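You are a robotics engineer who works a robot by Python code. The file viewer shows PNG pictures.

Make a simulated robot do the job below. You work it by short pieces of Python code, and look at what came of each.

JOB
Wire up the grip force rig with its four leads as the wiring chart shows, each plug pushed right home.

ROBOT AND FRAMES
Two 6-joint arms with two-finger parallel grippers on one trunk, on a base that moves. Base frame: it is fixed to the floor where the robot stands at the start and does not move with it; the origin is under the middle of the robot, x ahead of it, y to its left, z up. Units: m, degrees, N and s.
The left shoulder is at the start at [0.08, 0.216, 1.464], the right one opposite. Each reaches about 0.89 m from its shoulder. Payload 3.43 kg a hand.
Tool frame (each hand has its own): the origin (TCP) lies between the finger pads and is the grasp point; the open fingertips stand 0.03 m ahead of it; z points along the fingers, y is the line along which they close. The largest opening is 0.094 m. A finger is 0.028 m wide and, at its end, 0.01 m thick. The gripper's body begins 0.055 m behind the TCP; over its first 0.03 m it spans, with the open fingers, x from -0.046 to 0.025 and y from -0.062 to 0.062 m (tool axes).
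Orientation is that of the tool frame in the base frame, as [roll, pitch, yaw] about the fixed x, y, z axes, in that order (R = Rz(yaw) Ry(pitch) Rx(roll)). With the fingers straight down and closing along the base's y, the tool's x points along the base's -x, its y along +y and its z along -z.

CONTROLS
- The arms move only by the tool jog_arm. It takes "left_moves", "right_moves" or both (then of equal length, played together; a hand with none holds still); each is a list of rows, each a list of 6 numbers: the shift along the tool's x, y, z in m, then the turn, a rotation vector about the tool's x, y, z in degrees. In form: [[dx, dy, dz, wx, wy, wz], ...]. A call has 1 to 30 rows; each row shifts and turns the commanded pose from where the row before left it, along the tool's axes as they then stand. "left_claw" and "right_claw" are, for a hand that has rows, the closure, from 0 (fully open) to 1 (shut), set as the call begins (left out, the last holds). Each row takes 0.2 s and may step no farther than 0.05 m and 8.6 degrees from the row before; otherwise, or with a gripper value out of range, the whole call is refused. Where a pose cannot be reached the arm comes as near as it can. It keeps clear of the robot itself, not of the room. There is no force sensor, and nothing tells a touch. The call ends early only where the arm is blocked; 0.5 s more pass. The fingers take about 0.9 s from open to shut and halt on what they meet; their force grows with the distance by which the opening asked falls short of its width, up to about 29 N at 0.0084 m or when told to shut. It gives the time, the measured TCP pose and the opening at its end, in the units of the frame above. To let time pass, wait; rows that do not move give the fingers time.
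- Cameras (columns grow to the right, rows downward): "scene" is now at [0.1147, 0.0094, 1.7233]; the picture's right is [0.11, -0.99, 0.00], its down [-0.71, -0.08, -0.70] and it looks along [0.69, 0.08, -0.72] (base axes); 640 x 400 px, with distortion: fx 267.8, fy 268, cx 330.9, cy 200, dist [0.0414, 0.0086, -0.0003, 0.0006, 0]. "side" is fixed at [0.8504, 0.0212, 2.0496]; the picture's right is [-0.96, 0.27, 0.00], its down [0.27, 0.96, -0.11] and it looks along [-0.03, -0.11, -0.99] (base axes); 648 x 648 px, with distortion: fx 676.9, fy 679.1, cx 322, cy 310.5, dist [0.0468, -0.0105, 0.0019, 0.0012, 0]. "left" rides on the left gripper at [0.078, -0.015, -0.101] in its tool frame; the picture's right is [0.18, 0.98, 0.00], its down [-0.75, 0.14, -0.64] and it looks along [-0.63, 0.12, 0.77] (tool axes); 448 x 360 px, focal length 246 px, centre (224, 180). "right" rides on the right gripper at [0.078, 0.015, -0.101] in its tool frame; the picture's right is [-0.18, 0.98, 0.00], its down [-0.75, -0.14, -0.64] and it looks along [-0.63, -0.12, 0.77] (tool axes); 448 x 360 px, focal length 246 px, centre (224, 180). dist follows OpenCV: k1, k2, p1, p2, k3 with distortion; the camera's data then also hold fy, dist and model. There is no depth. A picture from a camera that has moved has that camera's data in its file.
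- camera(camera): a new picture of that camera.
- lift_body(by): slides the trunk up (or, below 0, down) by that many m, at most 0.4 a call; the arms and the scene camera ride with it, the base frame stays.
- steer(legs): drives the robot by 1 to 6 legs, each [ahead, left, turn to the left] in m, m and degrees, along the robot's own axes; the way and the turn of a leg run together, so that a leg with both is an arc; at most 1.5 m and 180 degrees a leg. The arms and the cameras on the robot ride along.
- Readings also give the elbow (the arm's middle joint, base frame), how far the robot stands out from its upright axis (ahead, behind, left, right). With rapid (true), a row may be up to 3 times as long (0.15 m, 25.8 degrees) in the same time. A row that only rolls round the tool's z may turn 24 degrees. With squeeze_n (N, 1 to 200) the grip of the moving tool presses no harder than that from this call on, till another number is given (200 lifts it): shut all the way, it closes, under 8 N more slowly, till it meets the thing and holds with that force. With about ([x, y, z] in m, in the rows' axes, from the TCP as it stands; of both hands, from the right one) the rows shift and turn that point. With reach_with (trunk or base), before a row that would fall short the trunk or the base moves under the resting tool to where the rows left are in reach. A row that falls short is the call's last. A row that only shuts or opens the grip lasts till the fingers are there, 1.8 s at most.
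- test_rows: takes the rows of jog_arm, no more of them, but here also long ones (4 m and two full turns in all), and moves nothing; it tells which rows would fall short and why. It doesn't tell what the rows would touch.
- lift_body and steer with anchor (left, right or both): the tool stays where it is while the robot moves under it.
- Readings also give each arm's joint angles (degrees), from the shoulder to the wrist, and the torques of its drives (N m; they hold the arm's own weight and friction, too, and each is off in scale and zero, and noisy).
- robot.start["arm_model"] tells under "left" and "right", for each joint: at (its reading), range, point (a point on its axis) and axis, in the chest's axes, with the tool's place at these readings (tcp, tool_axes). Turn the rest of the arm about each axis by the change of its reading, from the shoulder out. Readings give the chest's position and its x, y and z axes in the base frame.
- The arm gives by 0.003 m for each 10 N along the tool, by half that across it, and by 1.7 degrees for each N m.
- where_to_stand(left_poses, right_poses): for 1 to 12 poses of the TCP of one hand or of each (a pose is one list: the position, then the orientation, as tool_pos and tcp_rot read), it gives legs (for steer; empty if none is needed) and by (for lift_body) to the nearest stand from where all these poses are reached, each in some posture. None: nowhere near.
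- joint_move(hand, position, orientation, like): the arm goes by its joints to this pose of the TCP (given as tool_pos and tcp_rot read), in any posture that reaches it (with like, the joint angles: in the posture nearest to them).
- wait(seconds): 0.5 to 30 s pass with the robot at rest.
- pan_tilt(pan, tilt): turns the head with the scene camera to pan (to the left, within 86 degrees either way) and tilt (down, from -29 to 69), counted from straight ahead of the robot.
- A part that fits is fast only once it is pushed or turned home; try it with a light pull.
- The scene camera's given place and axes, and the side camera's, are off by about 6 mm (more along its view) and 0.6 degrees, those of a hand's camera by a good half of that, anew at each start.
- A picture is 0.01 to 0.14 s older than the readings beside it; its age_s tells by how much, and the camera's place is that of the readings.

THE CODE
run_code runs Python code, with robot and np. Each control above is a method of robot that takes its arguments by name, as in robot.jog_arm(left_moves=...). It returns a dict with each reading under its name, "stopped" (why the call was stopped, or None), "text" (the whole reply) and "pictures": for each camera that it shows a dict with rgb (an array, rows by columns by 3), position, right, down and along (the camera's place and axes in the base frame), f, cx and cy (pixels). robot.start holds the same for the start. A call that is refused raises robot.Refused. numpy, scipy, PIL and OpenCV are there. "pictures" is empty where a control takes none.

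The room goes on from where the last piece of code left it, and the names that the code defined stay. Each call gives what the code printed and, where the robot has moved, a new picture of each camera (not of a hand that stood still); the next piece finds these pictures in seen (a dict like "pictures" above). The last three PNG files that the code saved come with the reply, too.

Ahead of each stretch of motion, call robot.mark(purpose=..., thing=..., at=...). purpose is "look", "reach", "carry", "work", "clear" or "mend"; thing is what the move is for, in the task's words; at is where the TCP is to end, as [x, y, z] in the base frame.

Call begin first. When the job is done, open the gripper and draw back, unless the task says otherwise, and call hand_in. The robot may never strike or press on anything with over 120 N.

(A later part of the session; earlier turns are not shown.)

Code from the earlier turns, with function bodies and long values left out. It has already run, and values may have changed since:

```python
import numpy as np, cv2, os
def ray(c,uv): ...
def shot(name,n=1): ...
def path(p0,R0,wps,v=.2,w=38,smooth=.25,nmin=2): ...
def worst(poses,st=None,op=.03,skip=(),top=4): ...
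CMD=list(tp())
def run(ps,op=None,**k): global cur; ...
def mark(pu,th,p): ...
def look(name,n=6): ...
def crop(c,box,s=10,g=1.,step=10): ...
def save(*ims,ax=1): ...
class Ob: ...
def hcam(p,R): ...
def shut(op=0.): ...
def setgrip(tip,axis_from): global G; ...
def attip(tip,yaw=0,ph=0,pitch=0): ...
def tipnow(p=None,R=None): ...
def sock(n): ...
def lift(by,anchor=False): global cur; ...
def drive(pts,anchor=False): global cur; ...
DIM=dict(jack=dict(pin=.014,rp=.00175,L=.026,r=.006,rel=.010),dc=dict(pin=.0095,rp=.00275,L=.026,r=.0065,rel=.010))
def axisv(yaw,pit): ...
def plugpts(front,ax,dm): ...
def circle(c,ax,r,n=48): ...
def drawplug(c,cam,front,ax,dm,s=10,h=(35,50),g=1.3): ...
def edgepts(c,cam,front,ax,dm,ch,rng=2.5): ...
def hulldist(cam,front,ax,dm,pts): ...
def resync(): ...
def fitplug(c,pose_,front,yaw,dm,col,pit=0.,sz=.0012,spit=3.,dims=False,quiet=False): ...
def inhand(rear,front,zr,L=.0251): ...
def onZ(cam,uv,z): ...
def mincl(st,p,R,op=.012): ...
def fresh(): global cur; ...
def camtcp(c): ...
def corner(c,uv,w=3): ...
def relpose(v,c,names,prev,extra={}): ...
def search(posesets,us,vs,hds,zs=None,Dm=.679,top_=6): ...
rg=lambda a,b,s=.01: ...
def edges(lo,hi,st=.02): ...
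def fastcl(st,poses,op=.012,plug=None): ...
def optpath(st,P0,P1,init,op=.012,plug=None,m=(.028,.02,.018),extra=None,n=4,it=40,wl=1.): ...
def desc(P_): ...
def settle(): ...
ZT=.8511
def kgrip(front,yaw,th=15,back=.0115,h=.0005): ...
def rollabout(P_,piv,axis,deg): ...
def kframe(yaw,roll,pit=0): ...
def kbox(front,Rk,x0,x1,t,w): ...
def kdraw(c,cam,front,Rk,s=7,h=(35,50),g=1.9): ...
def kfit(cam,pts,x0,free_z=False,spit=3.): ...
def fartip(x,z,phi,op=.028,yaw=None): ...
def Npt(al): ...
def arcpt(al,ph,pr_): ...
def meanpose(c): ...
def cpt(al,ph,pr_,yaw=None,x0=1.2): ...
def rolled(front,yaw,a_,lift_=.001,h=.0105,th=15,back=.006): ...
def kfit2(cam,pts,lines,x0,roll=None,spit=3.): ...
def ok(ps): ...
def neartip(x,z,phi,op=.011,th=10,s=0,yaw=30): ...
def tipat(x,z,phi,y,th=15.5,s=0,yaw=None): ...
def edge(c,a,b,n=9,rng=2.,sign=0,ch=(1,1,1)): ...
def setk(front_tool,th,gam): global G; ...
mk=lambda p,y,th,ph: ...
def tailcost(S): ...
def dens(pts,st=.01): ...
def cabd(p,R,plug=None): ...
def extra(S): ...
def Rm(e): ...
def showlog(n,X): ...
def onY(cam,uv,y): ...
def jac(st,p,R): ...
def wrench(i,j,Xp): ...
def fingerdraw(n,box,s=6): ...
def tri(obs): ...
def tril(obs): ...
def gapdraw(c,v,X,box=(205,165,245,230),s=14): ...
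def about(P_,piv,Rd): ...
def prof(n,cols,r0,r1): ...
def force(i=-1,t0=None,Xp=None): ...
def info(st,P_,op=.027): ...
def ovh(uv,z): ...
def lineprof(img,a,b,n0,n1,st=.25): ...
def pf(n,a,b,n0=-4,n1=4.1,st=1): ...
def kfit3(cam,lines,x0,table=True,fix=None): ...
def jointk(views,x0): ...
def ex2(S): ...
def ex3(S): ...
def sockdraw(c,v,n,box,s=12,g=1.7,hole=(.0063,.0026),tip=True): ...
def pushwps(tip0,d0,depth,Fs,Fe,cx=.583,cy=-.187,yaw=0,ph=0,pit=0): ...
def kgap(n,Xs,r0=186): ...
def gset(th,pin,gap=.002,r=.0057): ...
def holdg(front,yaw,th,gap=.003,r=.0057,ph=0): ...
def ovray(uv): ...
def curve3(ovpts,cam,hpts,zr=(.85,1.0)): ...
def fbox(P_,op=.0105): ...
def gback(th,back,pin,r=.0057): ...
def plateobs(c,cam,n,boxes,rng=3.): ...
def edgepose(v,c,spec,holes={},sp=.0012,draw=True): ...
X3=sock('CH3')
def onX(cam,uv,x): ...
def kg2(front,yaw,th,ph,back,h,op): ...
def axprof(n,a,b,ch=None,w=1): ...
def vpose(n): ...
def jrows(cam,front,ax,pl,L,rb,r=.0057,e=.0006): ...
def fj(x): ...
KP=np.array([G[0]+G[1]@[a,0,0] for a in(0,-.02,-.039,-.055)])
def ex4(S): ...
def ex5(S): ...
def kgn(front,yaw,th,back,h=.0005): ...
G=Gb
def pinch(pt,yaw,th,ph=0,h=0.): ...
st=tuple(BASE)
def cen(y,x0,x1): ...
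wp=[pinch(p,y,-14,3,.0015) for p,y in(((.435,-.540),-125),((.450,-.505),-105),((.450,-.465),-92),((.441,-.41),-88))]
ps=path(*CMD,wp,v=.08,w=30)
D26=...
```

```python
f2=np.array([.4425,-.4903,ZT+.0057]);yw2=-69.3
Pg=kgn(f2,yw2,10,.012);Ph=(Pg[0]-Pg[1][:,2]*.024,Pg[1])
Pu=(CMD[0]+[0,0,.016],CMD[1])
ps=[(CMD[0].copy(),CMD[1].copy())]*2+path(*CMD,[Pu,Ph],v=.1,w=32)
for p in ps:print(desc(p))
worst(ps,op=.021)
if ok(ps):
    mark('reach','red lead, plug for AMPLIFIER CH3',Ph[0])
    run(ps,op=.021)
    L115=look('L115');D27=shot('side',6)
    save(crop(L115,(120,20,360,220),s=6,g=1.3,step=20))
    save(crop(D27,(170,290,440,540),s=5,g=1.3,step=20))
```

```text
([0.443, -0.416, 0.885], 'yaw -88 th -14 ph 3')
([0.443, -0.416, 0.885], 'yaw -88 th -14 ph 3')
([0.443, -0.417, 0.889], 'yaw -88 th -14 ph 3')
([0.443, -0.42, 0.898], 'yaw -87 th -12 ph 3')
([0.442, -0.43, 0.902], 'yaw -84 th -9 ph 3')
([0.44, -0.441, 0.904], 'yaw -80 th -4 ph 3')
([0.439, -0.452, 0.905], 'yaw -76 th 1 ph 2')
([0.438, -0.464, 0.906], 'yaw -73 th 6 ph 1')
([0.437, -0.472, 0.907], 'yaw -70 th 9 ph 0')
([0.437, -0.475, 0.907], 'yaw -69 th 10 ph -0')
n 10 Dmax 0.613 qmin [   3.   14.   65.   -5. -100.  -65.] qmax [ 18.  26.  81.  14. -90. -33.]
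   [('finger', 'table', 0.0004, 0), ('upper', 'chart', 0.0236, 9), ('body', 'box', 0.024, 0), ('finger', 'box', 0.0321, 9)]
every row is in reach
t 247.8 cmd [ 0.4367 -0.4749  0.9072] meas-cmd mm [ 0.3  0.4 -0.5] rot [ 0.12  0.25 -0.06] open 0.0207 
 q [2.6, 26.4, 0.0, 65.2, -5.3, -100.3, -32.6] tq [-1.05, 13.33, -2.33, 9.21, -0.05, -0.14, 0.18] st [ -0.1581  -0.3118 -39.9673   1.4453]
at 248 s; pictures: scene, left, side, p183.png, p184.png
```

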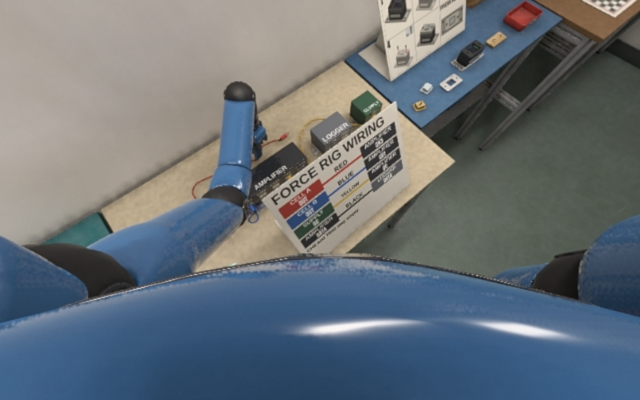

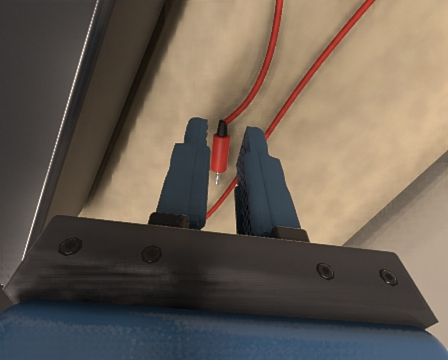

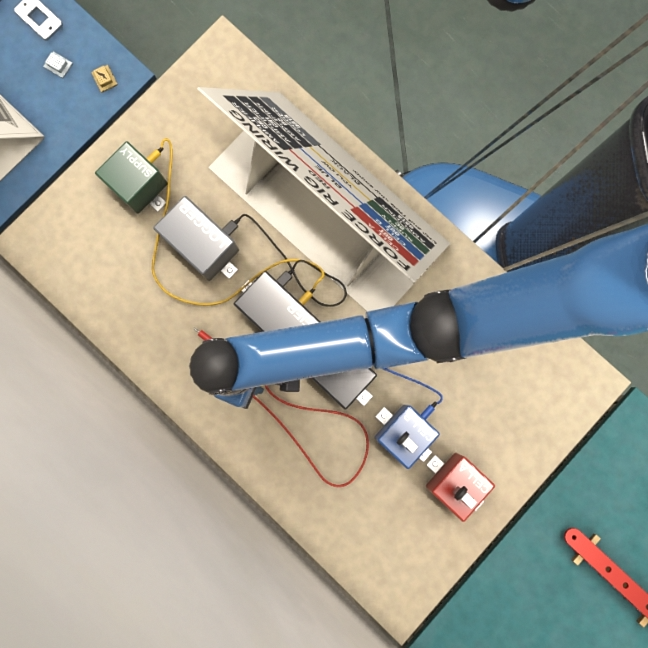

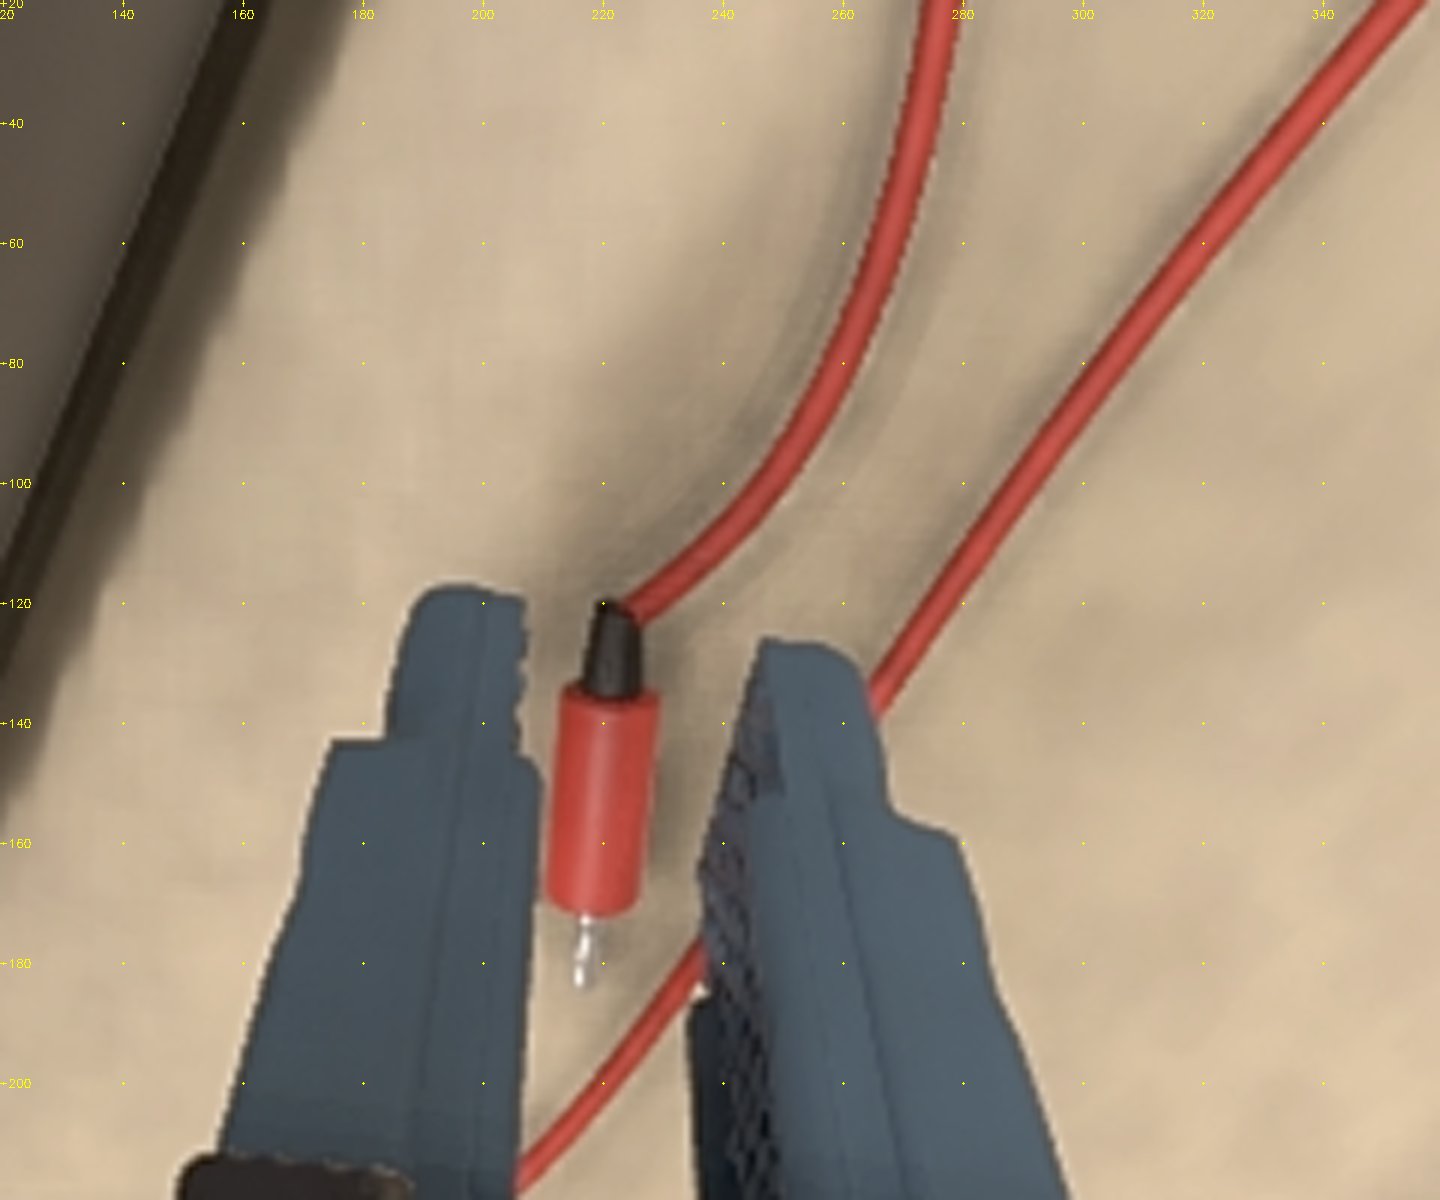

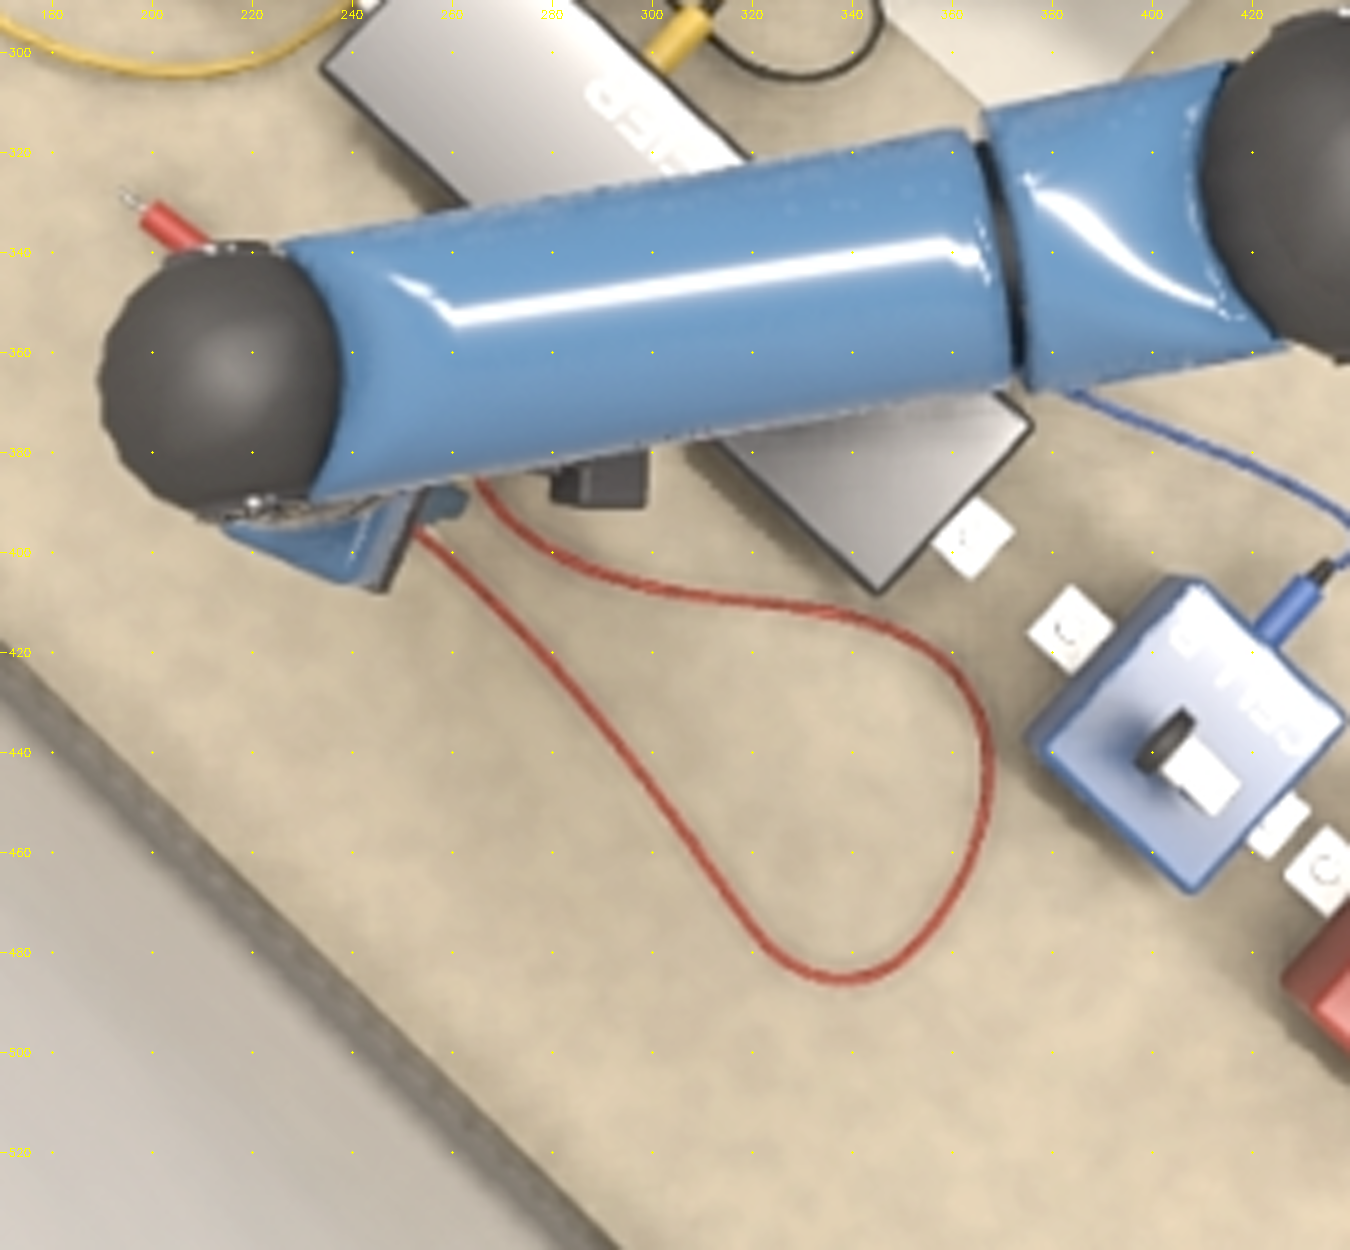

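```python
print(DIM['jack'])
pm=meanpose(L115)
r_a=fitplug(L115,pm,f2,yw2,DIM['jack'],'red',sz=.0001,spit=.05)
r_b=fitplug(L115,pm,f2,yw2,DIM['jack'],'red',sz=.0004,spit=10)
print(r_a,r_b)
```

```text
{'pin': 0.014, 'rp': 0.00175, 'L': 0.0251, 'r': 0.0057, 'rel': 0.01}
front [ 0.4474 -0.4946  0.8571] yaw,pitch [-64.47   0.  ] L,r [25.14  5.62] sd z 0.10 pitch 0.05 n 103 rms 0.19
front [ 0.4474 -0.4946  0.8572] yaw,pitch [-64.45  -0.18] L,r [25.14  5.61] sd z 0.88 pitch 2.02 n 103 rms 0.18
(array([ 0.4474, -0.4946,  0.8571]), np.float64(-64.4684352770413), np.float64(0.0003126592988354581)) (array([ 0.4474, -0.4946,  0.8572]), np.float64(-64.45293683380969), np.float64(-0.1846191112384747))
at 248 s; pictures: none, as the robot has not moved
```

```python
f2,yw2=r_a[0],r_a[1]
cam=hcam(*pm)
def onT(cam,uv,z):
    o,d=ray(cam,uv);return o+d*(z-o[2])/d[2]
S1=np.array([onT(cam,uv,ZT+.002) for uv in((354,20),(325,55),(300,89),(266,136),(235,180),(207,215))]);print(S1.round(4))
Pg=kgn(f2,yw2,10,.0115,.0007);print(desc(Pg),info(st,Pg,.021))
print('strand in tool',((S1-Pg[0])@Pg[1]).round(4))
S2=np.array([onT(cam,uv,ZT+.004) for uv in((224,122),(236,112),(250,96),(263,70))]);print(((S2-Pg[0])@Pg[1]).round(4))
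fr=(f2-Pg[0])@Pg[1];ax_=axisv(yw2,0)@Pg[1];setgrip(fr+.0137*ax_,fr);print(G)
print(X3,sock('CH3') if False else '',KP.shape if 'KP' in globals() else None)
for ph in(8,11,14,17):
    for d in(-.02,-.0045,.0133):
        P=attip(X3+[d,0,0],0,ph,0);print(ph,d,desc(P),info(st,P,.0105))
```

```text
[[ 0.4677 -0.3758  0.8531]
 [ 0.4656 -0.3978  0.8531]
 [ 0.4652 -0.4208  0.8531]
 [ 0.4648 -0.4575  0.8531]
 [ 0.4649 -0.4985  0.8531]
 [ 0.4625 -0.5387  0.8531]]
([0.439, -0.477, 0.884], 'yaw -64 th 10 ph -0') D 0.629 q [  3.  28.  59.  -5. -95. -27.] body 0.234 self True [(0.0214, 'body', 'box'), (0.0244, 'upper', 'chart')]
strand in tool [[ 0.0719  0.0695  0.0438]
 [ 0.0533  0.0582  0.0405]
 [ 0.033   0.0478  0.037 ]
 [ 0.0005  0.0316  0.0312]
 [-0.036   0.014   0.0248]
 [-0.0707 -0.0054  0.0187]]
[[0.0088 0.0011 0.0307]
 [0.016  0.0084 0.0319]
 [0.0267 0.0161 0.0338]
 [0.0423 0.0217 0.0366]]
(array([-0.0379, -0.    ,  0.0204]), array([[-0.9848,  0.    ,  0.1736],
       [ 0.    ,  1.    ,  0.    ],
       [-0.1736,  0.    , -0.9848]]))
[ 0.2914 -0.4586  0.8901]  (4, 3)
8 -0.02 ([0.238, -0.455, 0.917], 'yaw -0 th 10 ph 8') D 0.463 q [  -5.   -5.  108.   13. -104.   47.] body 0.125 self True [(-0.002, 'cam', 'gusset'), (0.0037, 'cam', 'chart')]
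8 -0.0045 ([0.253, -0.455, 0.917], 'yaw -0 th 10 ph 8') D 0.471 q [  -3.   -3.  106.   13. -104.   46.] body 0.125 self True [(0.0002, 'cam', 'gusset'), (0.014, 'fore', 'chart')]
8 0.0133 ([0.271, -0.455, 0.917], 'yaw -0 th 10 ph 8') D 0.480 q [  -1.   -1.  104.   13. -105.   44.] body 0.127 self True [(0.0038, 'finger', 'box'), (0.0172, 'cam', 'gusset')]
11 -0.02 ([0.238, -0.454, 0.916], 'yaw -0 th 10 ph 11') D 0.459 q [  -4.   -6.  109.   15. -102.   46.] body 0.126 self True [(0.0036, 'cam', 'chart'), (0.0036, 'cam', 'gusset')]
11 -0.0045 ([0.253, -0.454, 0.916], 'yaw -0 th 10 ph 11') D 0.467 q [  -2.   -4.  107.   15. -102.   44.] body 0.125 self True [(0.0044, 'cam', 'gusset'), (0.017, 'cam', 'chart')]
11 0.0133 ([0.271, -0.454, 0.916], 'yaw -0 th 10 ph 11') D 0.476 q [   0.   -2.  104.   15. -103.   42.] body 0.126 self True [(0.0038, 'finger', 'box'), (0.0183, 'cam', 'gusset')]
14 -0.02 ([0.238, -0.452, 0.916], 'yaw -0 th 10 ph 14') D 0.455 q [  -2.   -7.  109.   17. -100.   44.] body 0.126 self True [(0.0037, 'cam', 'chart'), (0.0105, 'cam', 'gusset')]
14 -0.0045 ([0.253, -0.452, 0.916], 'yaw -0 th 10 ph 14') D 0.463 q [  -0.   -5.  108.   17. -100.   42.] body 0.126 self True [(0.0113, 'cam', 'gusset'), (0.0171, 'cam', 'chart')]
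14 0.0133 ([0.271, -0.452, 0.916], 'yaw -0 th 10 ph 14') D 0.473 q [   2.   -3.  105.   17. -101.   40.] body 0.126 self True [(0.0032, 'finger', 'box'), (0.0215, 'cam', 'gusset')]
17 -0.02 ([0.238, -0.451, 0.916], 'yaw -0 th 10 ph 17') D 0.452 q [ -0.  -9. 110.  20. -98.  42.] body 0.126 self True [(0.0041, 'cam', 'chart'), (0.0159, 'finger', 'gusset')]
17 -0.0045 ([0.253, -0.451, 0.916], 'yaw -0 th 10 ph 17') D 0.460 q [  1.  -7. 108.  20. -98.  40.] body 0.125 self True [(0.0174, 'cam', 'chart'), (0.0183, 'cam', 'gusset')]
17 0.0133 ([0.271, -0.451, 0.916], 'yaw -0 th 10 ph 17') D 0.470 q [  3.  -4. 106.  20. -99.  39.] body 0.126 self True [(0.0024, 'finger', 'box'), (0.0207, 'body', 'box')]
at 248 s; pictures: none, as the robot has not moved
```

```python
Pg=kgn(f2,yw2,10,.012,.0006)
off=meanpose(L115)[0]-CMD[0];print(off*1000)
Pc=(Pg[0]-np.array([off[0],off[1]-.0004,.0004]),Pg[1])
ps=path(*CMD,[(Pc[0]-Pc[1][:,2]*.012,Pc[1]),Pc],v=.04,w=15)
worst(ps,op=.021)
if ok(ps):
    mark('reach','red lead, plug for AMPLIFIER CH3',Pc[0])
    run(ps)
    L116=look('L116')
    pm=meanpose(L116)
    try: r_a=fitplug(L116,pm,f2,yw2,DIM['jack'],'red',sz=.0001,spit=.05)
    except Exception as e: print(e)
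    print('front in tool',(f2-pm[0])@pm[1],(r_a[0]-pm[0])@pm[1],'tip height',min((pm[0]+pm[1]@[x_,0,.03])[2] for x_ in(-.014,.014))-ZT)
    save(crop(L116,(160,80,300,220),s=9,g=1.3,step=10))
```

```text
[0.5835 0.6017 0.203 ]
n 6 Dmax 0.629 qmin [   3.   26.   59.   -5. -100.  -32.] qmax [  3.  28.  65.  -5. -95. -28.]
   [('finger', 'table', 0.0002, 5), ('body', 'box', 0.0205, 5), ('upper', 'chart', 0.023, 2), ('finger', 'box', 0.0323, 0)]
every row is in reach
t 249.3 cmd [ 0.438  -0.4763  0.8833] meas-cmd mm [-0.3 -0.2 -0.5] rot [ 0.19  0.31 -0.5 ] open 0.0207 
 q [2.9, 27.8, 0.0, 58.4, -4.6, -95.5, -27.8] tq [-0.85, 13.82, -2.73, 9.43, 0.1, -0.13, 0.13] st [ -0.1578  -0.3122 -39.9673   1.4453]
front [ 0.4469 -0.4939  0.8571] yaw,pitch [-63.58   0.  ] L,r [25.18  5.43] sd z 0.10 pitch 0.05 n 117 rms 0.48
front in tool [-0.0254  0.0004  0.0217] [-0.0245  0.0002  0.0219] tip height -9.721094552284093e-05
at 249 s; pictures: scene, left, side, p185.png
```

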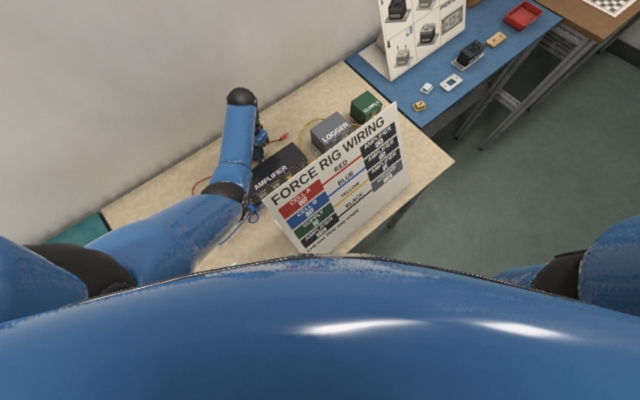

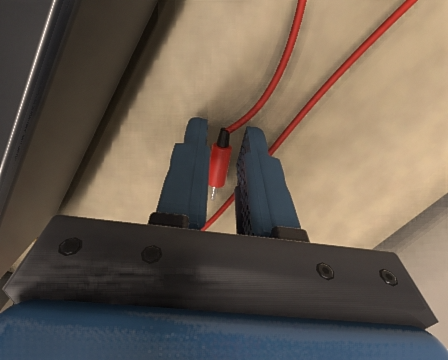

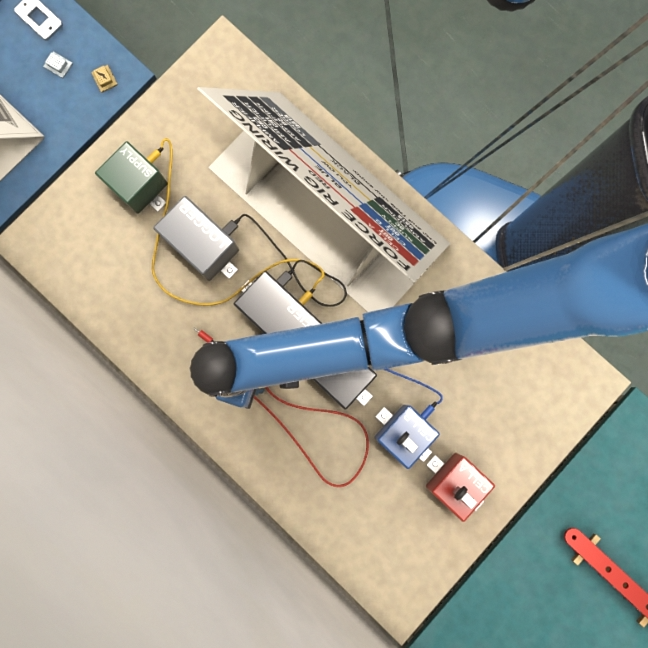

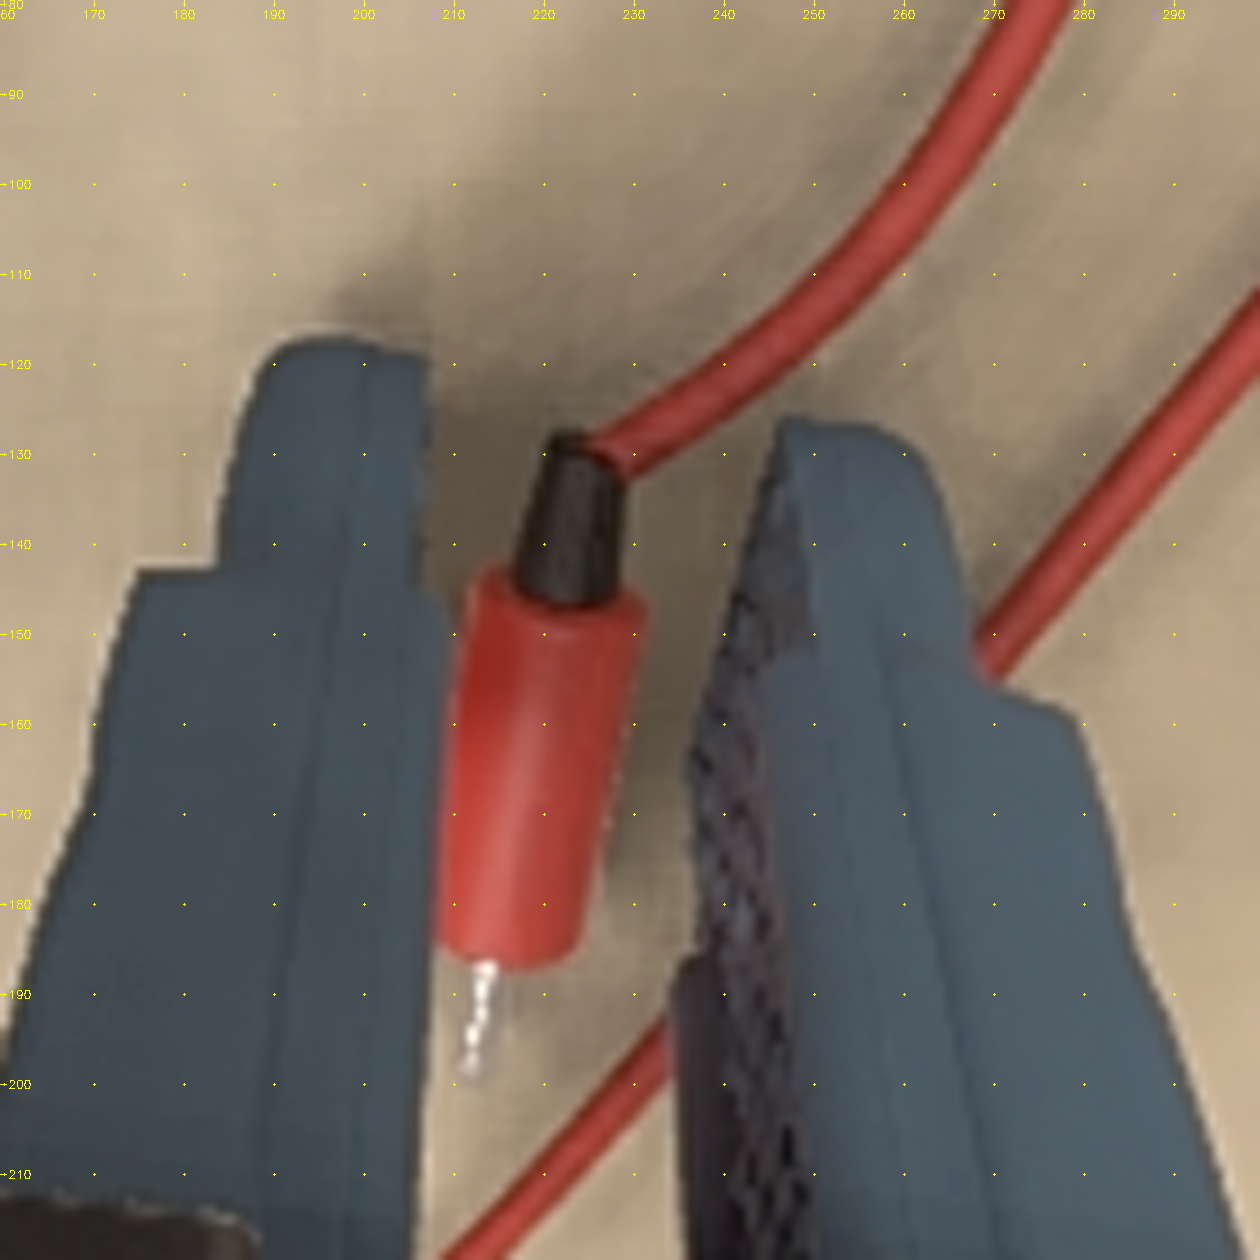

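```python
shut()
L117=look('L117');pm2=meanpose(L117)
fr=(f2-pm[0])@pm[1]*.6+.4*(r_a[0]-pm[0])@pm[1];fr[1]=0;ax_=axisv(yw2,0)@pm[1];ax_[1]=0;ax_/=np.linalg.norm(ax_)
print(fr,ax_,(pm2[0]-pm[0])*1000)
setgrip(fr+.0137*ax_,fr)
cam0=hcam(np.zeros(3),np.eye(3))
save(drawplug(L116,cam0,fr,ax_,DIM['jack']),drawplug(L117,cam0,fr,ax_,DIM['jack']))
print(KP)
```

```text
t 250.1 cmd [ 0.438  -0.4763  0.8833] meas-cmd mm [ 0.6 -0.3 -0.6] rot [0.1  0.26 0.1 ] open 0.0107 
 q [2.9, 27.9, 0.0, 58.5, -4.5, -95.6, -27.3] tq [-0.57, 13.59, -3.22, 9.6, 0.15, -0.26, 0.24] st [ -0.1578  -0.3121 -39.9673   1.4453]
[-0.0251  0.      0.0218] [-0.9839  0.     -0.1788] [ 0.7421 -0.5474  0.6326]
[[-0.0378  0.      0.0221]
 [-0.0179  0.      0.0239]
 [ 0.001   0.      0.0255]
 [ 0.0169  0.      0.027 ]]
at 251 s; pictures: scene, left, side, p186.png
```

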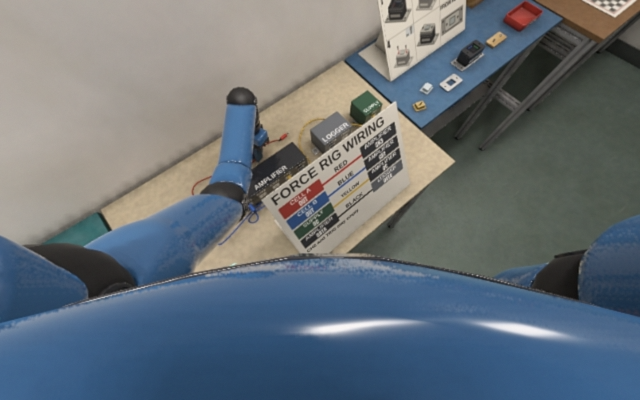

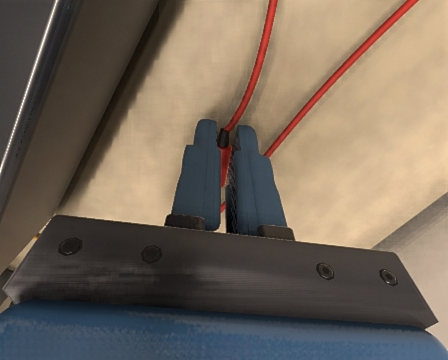

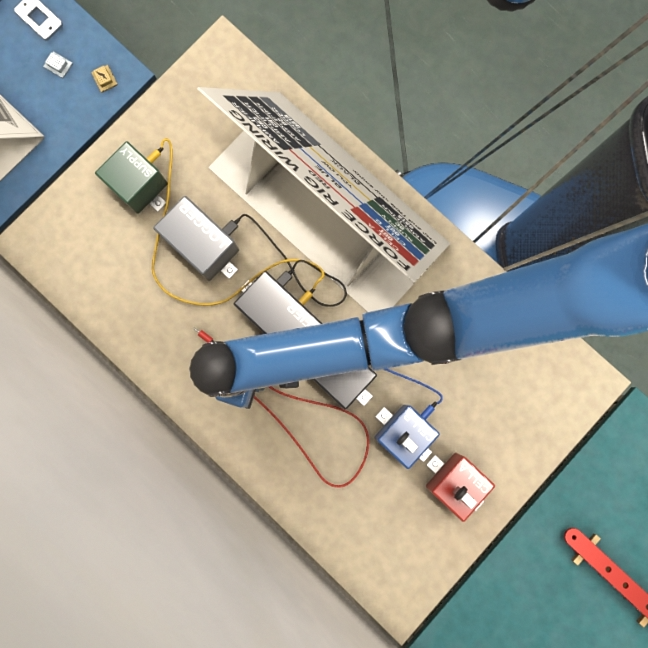

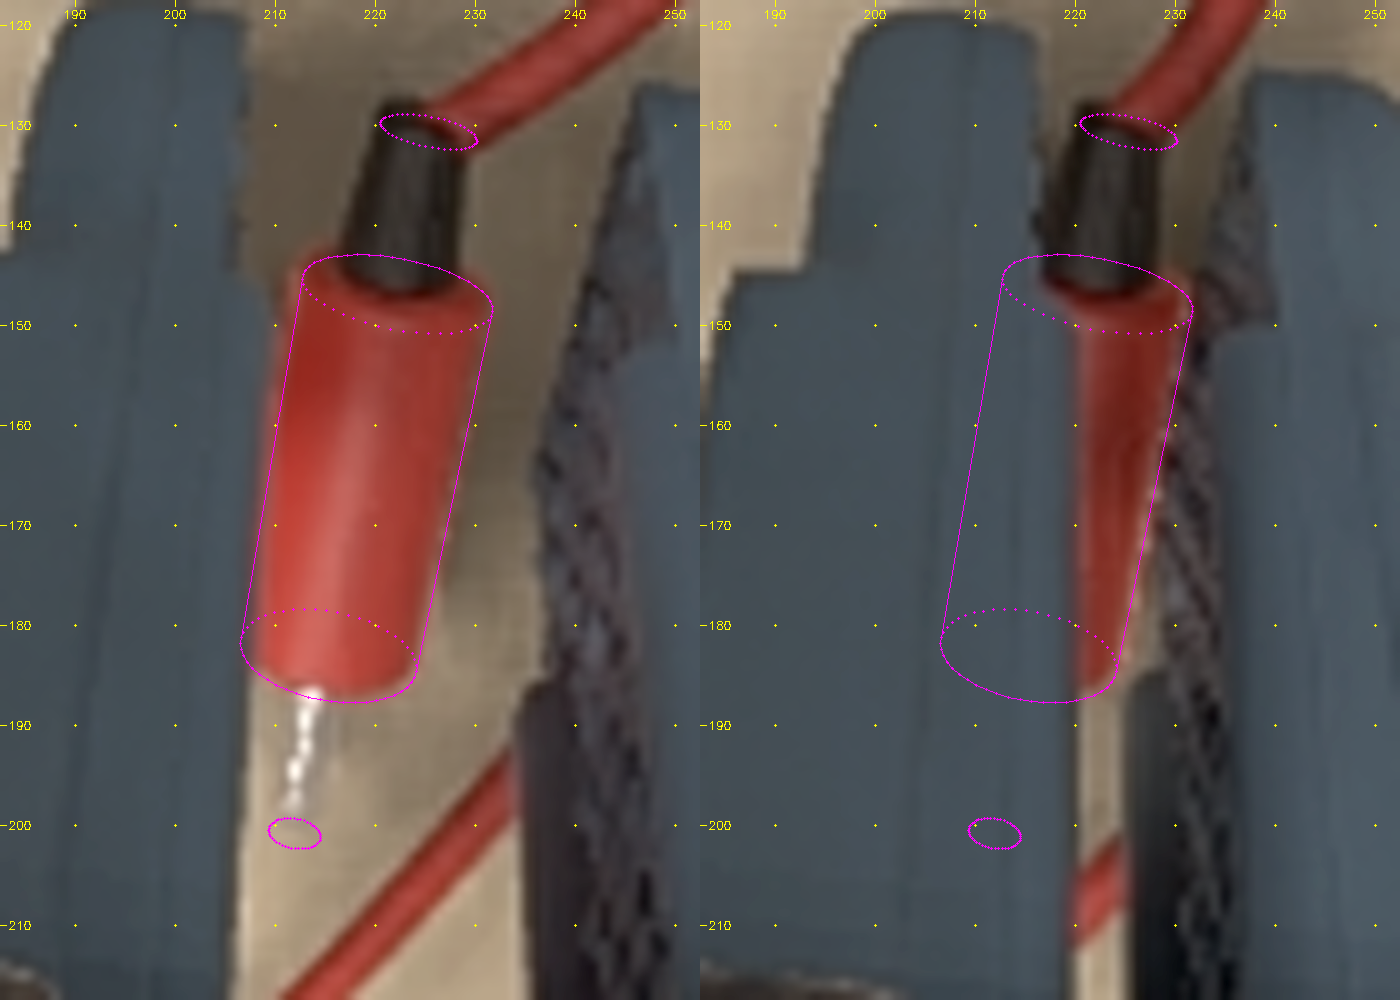

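```python
fr=np.array([-.0246,0,.0219]);setgrip(fr+.0137*ax_,fr);Gr2=G
KP=np.array([G[0]-G[1][:,0]*d for d in(0,.02,.039,.055)])
PH3=15
Pe=attip(X3+[-.0050,0,0],0,PH3,0);print(desc(Pe),info(st,Pe,.0105))
Pl=(CMD[0]+[0,.004,.035],CMD[1])
Pm=mk((.262,-.375,.975),-8,6,13);print(info(st,Pm,.0105))
init=[mk((.415,-.43,.975),-55,8,4),mk((.345,-.375,.992),-30,6,9)]
Wa=optpath(st,Pl,Pm,init,op=.0107,plug=KP)
init=[mk((.252,-.405,.945),-3,8,16)]
Wb=optpath(st,Pm,Pe,init,op=.0107,plug=KP,m=(.028,.02,.012))
for w in Wa+[Pm]+Wb:print(desc(w))
ps=path(*CMD,[Pl]+Wa+[Pm]+Wb+[Pe],v=.13,w=30)
worst(ps,op=.0107)
a,h,f,D,q,bc=fastcl(st,ps,.0107,KP)
for p,x in zip(ps,zip(a,h,f,q[:,4],bc)):print(desc(p),np.round(x,3),tipnow(*p).round(3))
```

```text
([0.252, -0.452, 0.915], 'yaw -0 th 10 ph 15') D 0.463 q [   0.   -6.  108.   18. -100.   42.] body 0.126 self True [(0.0136, 'cam', 'gusset'), (0.0174, 'cam', 'chart')]
D 0.392 q [  11.  -10.  123.   16. -113.   26.] body 0.121 self False [(0.0146, 'cam', 'chart'), (0.0215, 'finger', 'box')]
cost 0.1591 arm 0.026 hand 0.015 finger 0.016 D 0.607 q6 -113 body 0.121
cost 0.1129 arm 0.028 hand 0.014 finger 0.010 D 0.463 q6 -113 body 0.114
([0.403, -0.443, 0.973], 'yaw -45 th -5 ph 4')
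([0.335, -0.412, 0.987], 'yaw -27 th -12 ph 11')
([0.262, -0.375, 0.975], 'yaw -8 th 6 ph 13')
([0.235, -0.389, 0.92], 'yaw -3 th 16 ph 25')
n 21 Dmax 0.625 qmin [   1.  -12.   61.   -5. -112.  -28.] qmax [ 15.  27. 122.  27. -97.  41.]
   [('finger', 'table', 0.006, 0), ('cam', 'gusset', 0.0136, 20), ('finger', 'box', 0.0146, 13), ('cam', 'chart', 0.0155, 18)]
([0.438, -0.476, 0.889], 'yaw -64 th 10 ph 0') [  0.025   0.025   0.006 -96.575   0.232] [ 0.453 -0.506  0.863]
([0.437, -0.473, 0.906], 'yaw -64 th 10 ph 0') [   0.026    0.039    0.023 -100.022    0.228] [ 0.452 -0.504  0.88 ]
([0.433, -0.469, 0.924], 'yaw -62 th 8 ph 0') [   0.032    0.055    0.038 -103.283    0.219] [ 0.45  -0.499  0.899]
([0.426, -0.462, 0.937], 'yaw -58 th 5 ph 1') [   0.043    0.066    0.031 -105.026    0.206] [ 0.445 -0.493  0.915]
([0.418, -0.456, 0.949], 'yaw -53 th 1 ph 1') [   0.047    0.078    0.023 -105.993    0.193] [ 0.44  -0.486  0.929]
([0.409, -0.449, 0.962], 'yaw -49 th -2 ph 3') [   0.051    0.089    0.016 -106.479    0.181] [ 0.434 -0.478  0.944]
([0.398, -0.441, 0.972], 'yaw -44 th -5 ph 4') [   0.053    0.097    0.015 -106.483    0.168] [ 0.426 -0.47   0.956]
([0.382, -0.434, 0.977], 'yaw -39 th -7 ph 6') [   0.054    0.096    0.018 -105.999    0.155] [ 0.412 -0.46   0.963]
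([0.364, -0.425, 0.981], 'yaw -35 th -9 ph 8') [   0.056    0.074    0.019 -105.001    0.142] [ 0.397 -0.45   0.968]
([0.346, -0.417, 0.984], 'yaw -30 th -11 ph 10') [   0.058    0.054    0.021 -103.777    0.132] [ 0.381 -0.44   0.972]
([0.328, -0.409, 0.985], 'yaw -25 th -10 ph 12') [   0.06     0.038    0.022 -104.074    0.128] [ 0.364 -0.428  0.972]
([0.31, -0.4, 0.983], 'yaw -21 th -6 ph 13') [   0.062    0.028    0.02  -106.546    0.126] [ 0.346 -0.417  0.968]
([0.292, -0.39, 0.98], 'yaw -16 th -1 ph 13') [   0.064    0.022    0.019 -109.339    0.124] [ 0.328 -0.405  0.962]
([0.275, -0.382, 0.976], 'yaw -11 th 3 ph 13') [   0.066    0.018    0.014 -111.613    0.122] [ 0.31  -0.394  0.955]
([0.26, -0.379, 0.966], 'yaw -8 th 7 ph 15') [   0.069    0.017    0.015 -111.677    0.12 ] [ 0.294 -0.39   0.943]
([0.248, -0.382, 0.947], 'yaw -6 th 11 ph 19') [   0.074    0.021    0.01  -108.941    0.117] [ 0.281 -0.394  0.922]
([0.241, -0.39, 0.929], 'yaw -4 th 14 ph 22') [   0.077    0.024    0.019 -105.896    0.116] [ 0.272 -0.403  0.903]
([0.241, -0.407, 0.92], 'yaw -2 th 14 ph 22') [   0.067    0.016    0.019 -103.044    0.12 ] [ 0.272 -0.419  0.893]
([0.246, -0.429, 0.917], 'yaw -1 th 12 ph 18') [   0.047    0.015    0.012 -100.982    0.124] [ 0.279 -0.439  0.891]
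([0.251, -0.446, 0.916], 'yaw -0 th 11 ph 16') [  0.032   0.017   0.007 -99.999   0.125] [ 0.285 -0.454  0.89 ]
([0.252, -0.452, 0.915], 'yaw -0 th 10 ph 15') [  0.028   0.014   0.005 -99.769   0.126] [ 0.286 -0.459  0.89 ]
at 251 s; pictures: none, as the robot has not moved
```

```python
def exb(S):
    c=0
    for p,R in S:
        Fp=p+np.array([[x_,y_,.03] for x_ in(-.014,.014) for y_ in(-.012,.012)]+[list(G[0])])@R.T
        for q_ in Fp:
            if q_[0]<.30:
                zmin=np.interp(q_[1],[-.445,-.425,-.40,-.375],[.86,.893,.897,.915]);c+=300*max(0,zmin-q_[2])**2
        if .27<p[0]<.34: c+=6*max(0,-.385-p[1])**2
    return c
init=[mk((.405,-.435,.973),-47,0,4),mk((.335,-.385,.987),-27,-6,11),mk((.262,-.365,.972),-10,3,17),mk((.245,-.395,.935),-3,12,22)]
Wa=optpath(st,Pl,Pe,init,op=.0107,plug=KP,m=(.028,.022,.016),extra=exb,it=60)
for w in Wa:print(desc(w))
ps=path(*CMD,[Pl]+Wa+[Pe],v=.13,w=30)
worst(ps,op=.0107)
a,h,f,D,q,bc=fastcl(st,ps,.0107,KP)
for p,x in zip(ps,zip(a,h,f,q[:,4],bc)):print(desc(p),np.round(x,3),tipnow(*p).round(3))
```

```text
cost 0.2373 arm 0.026 hand 0.014 finger 0.008 D 0.607 q6 -109 body 0.119
([0.401, -0.43, 0.971], 'yaw -48 th -4 ph 7')
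([0.32, -0.403, 0.985], 'yaw -36 th -8 ph 18')
([0.248, -0.403, 0.969], 'yaw -25 th 2 ph 26')
([0.246, -0.426, 0.928], 'yaw -12 th 17 ph 24')
n 19 Dmax 0.625 qmin [   1.   -9.   61.   -5. -109.  -28.] qmax [ 14.  27. 119.  28. -97.  41.]
   [('finger', 'table', 0.0066, 0), ('finger', 'box', 0.0118, 5), ('cam', 'gusset', 0.0136, 18), ('cam', 'chart', 0.0174, 18)]
([0.438, -0.476, 0.89], 'yaw -64 th 10 ph 0') [  0.025   0.025   0.007 -96.707   0.232] [ 0.453 -0.506  0.864]
([0.437, -0.472, 0.908], 'yaw -64 th 10 ph 0') [   0.027    0.041    0.025 -100.494    0.227] [ 0.452 -0.503  0.883]
([0.431, -0.465, 0.926], 'yaw -61 th 7 ph 1') [   0.035    0.057    0.036 -104.001    0.216] [ 0.448 -0.496  0.902]
([0.422, -0.454, 0.941], 'yaw -57 th 4 ph 2') [   0.048    0.07     0.027 -106.05     0.202] [ 0.441 -0.486  0.919]
([0.413, -0.444, 0.953], 'yaw -53 th 0 ph 4') [   0.055    0.083    0.018 -107.263    0.19 ] [ 0.435 -0.475  0.934]
([0.402, -0.433, 0.966], 'yaw -49 th -3 ph 6') [   0.061    0.092    0.011 -108.082    0.177] [ 0.426 -0.464  0.949]
([0.383, -0.424, 0.974], 'yaw -46 th -5 ph 9') [   0.066    0.094    0.015 -108.785    0.163] [ 0.409 -0.454  0.958]
([0.359, -0.416, 0.978], 'yaw -42 th -6 ph 12') [   0.069    0.09     0.016 -109.172    0.149] [ 0.387 -0.445  0.964]
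([0.335, -0.408, 0.982], 'yaw -38 th -7 ph 16') [   0.073    0.078    0.019 -109.041    0.137] [ 0.364 -0.436  0.968]
([0.31, -0.404, 0.982], 'yaw -35 th -6 ph 19') [   0.075    0.064    0.019 -108.97     0.129] [ 0.34  -0.431  0.968]
([0.285, -0.403, 0.978], 'yaw -31 th -3 ph 22') [   0.074    0.05     0.015 -109.228    0.125] [ 0.315 -0.429  0.961]
([0.262, -0.404, 0.971], 'yaw -27 th 1 ph 24') [   0.071    0.037    0.018 -109.221    0.121] [ 0.292 -0.429  0.953]
([0.249, -0.409, 0.96], 'yaw -22 th 6 ph 25') [   0.066    0.026    0.016 -109.073    0.122] [ 0.279 -0.432  0.939]
([0.247, -0.417, 0.944], 'yaw -17 th 11 ph 25') [   0.063    0.022    0.015 -108.868    0.124] [ 0.276 -0.438  0.92 ]
([0.247, -0.426, 0.931], 'yaw -12 th 15 ph 23') [   0.059    0.021    0.016 -107.813    0.125] [ 0.275 -0.444  0.905]
([0.248, -0.435, 0.924], 'yaw -8 th 15 ph 21') [   0.051    0.021    0.013 -105.179    0.126] [ 0.279 -0.449  0.897]
([0.25, -0.443, 0.92], 'yaw -4 th 13 ph 18') [   0.039    0.018    0.009 -102.278    0.126] [ 0.283 -0.454  0.894]
([0.252, -0.45, 0.916], 'yaw -1 th 11 ph 16') [   0.031    0.018    0.006 -100.316    0.126] [ 0.286 -0.458  0.891]
([0.252, -0.452, 0.915], 'yaw -0 th 10 ph 15') [  0.028   0.014   0.005 -99.769   0.126] [ 0.286 -0.459  0.89 ]
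at 251 s; pictures: none, as the robot has not moved
```

```python
Wa[0]=(Wa[0][0]+[.002,0,.004],Wa[0][1])
ps=path(*CMD,[Pl]+Wa,v=.12,w=28)
worst(ps,op=.0107)
if ok(ps):
    mark('carry','red lead, plug for AMPLIFIER CH3',Wa[-1][0])
    run(ps)
    L118=look('L118');D28=shot('side',6)
    save(crop(L118,(0,0,448,360),s=3,g=1.4,step=20))
    save(crop(D28,(170,250,460,520),s=5,g=1.3,step=20))
```

```text
n 17 Dmax 0.625 qmin [   3.   -9.   61.   -5. -110.  -28.] qmax [ 14.  27. 119.  29. -97.  22.]
   [('finger', 'table', 0.0061, 0), ('finger', 'box', 0.0149, 11), ('body', 'box', 0.0219, 16), ('cam', 'chart', 0.0219, 14)]
every row is in reach
t 254.7 cmd [ 0.246  -0.4258  0.9285] meas-cmd mm [ 0.5 -0.7  2.7] rot [ 0.15  0.09 -0.22] open 0.0107 
 q [9.5, -5.1, 0.0, 106.9, 29.0, -109.3, 22.4] tq [-0.69, 6.37, -2.32, 9.65, 0.76, -0.08, 0.07] st [ -0.1579  -0.3119 -39.9673   1.4453]
at 255 s; pictures: scene, left, side, p187.png, p188.png
```

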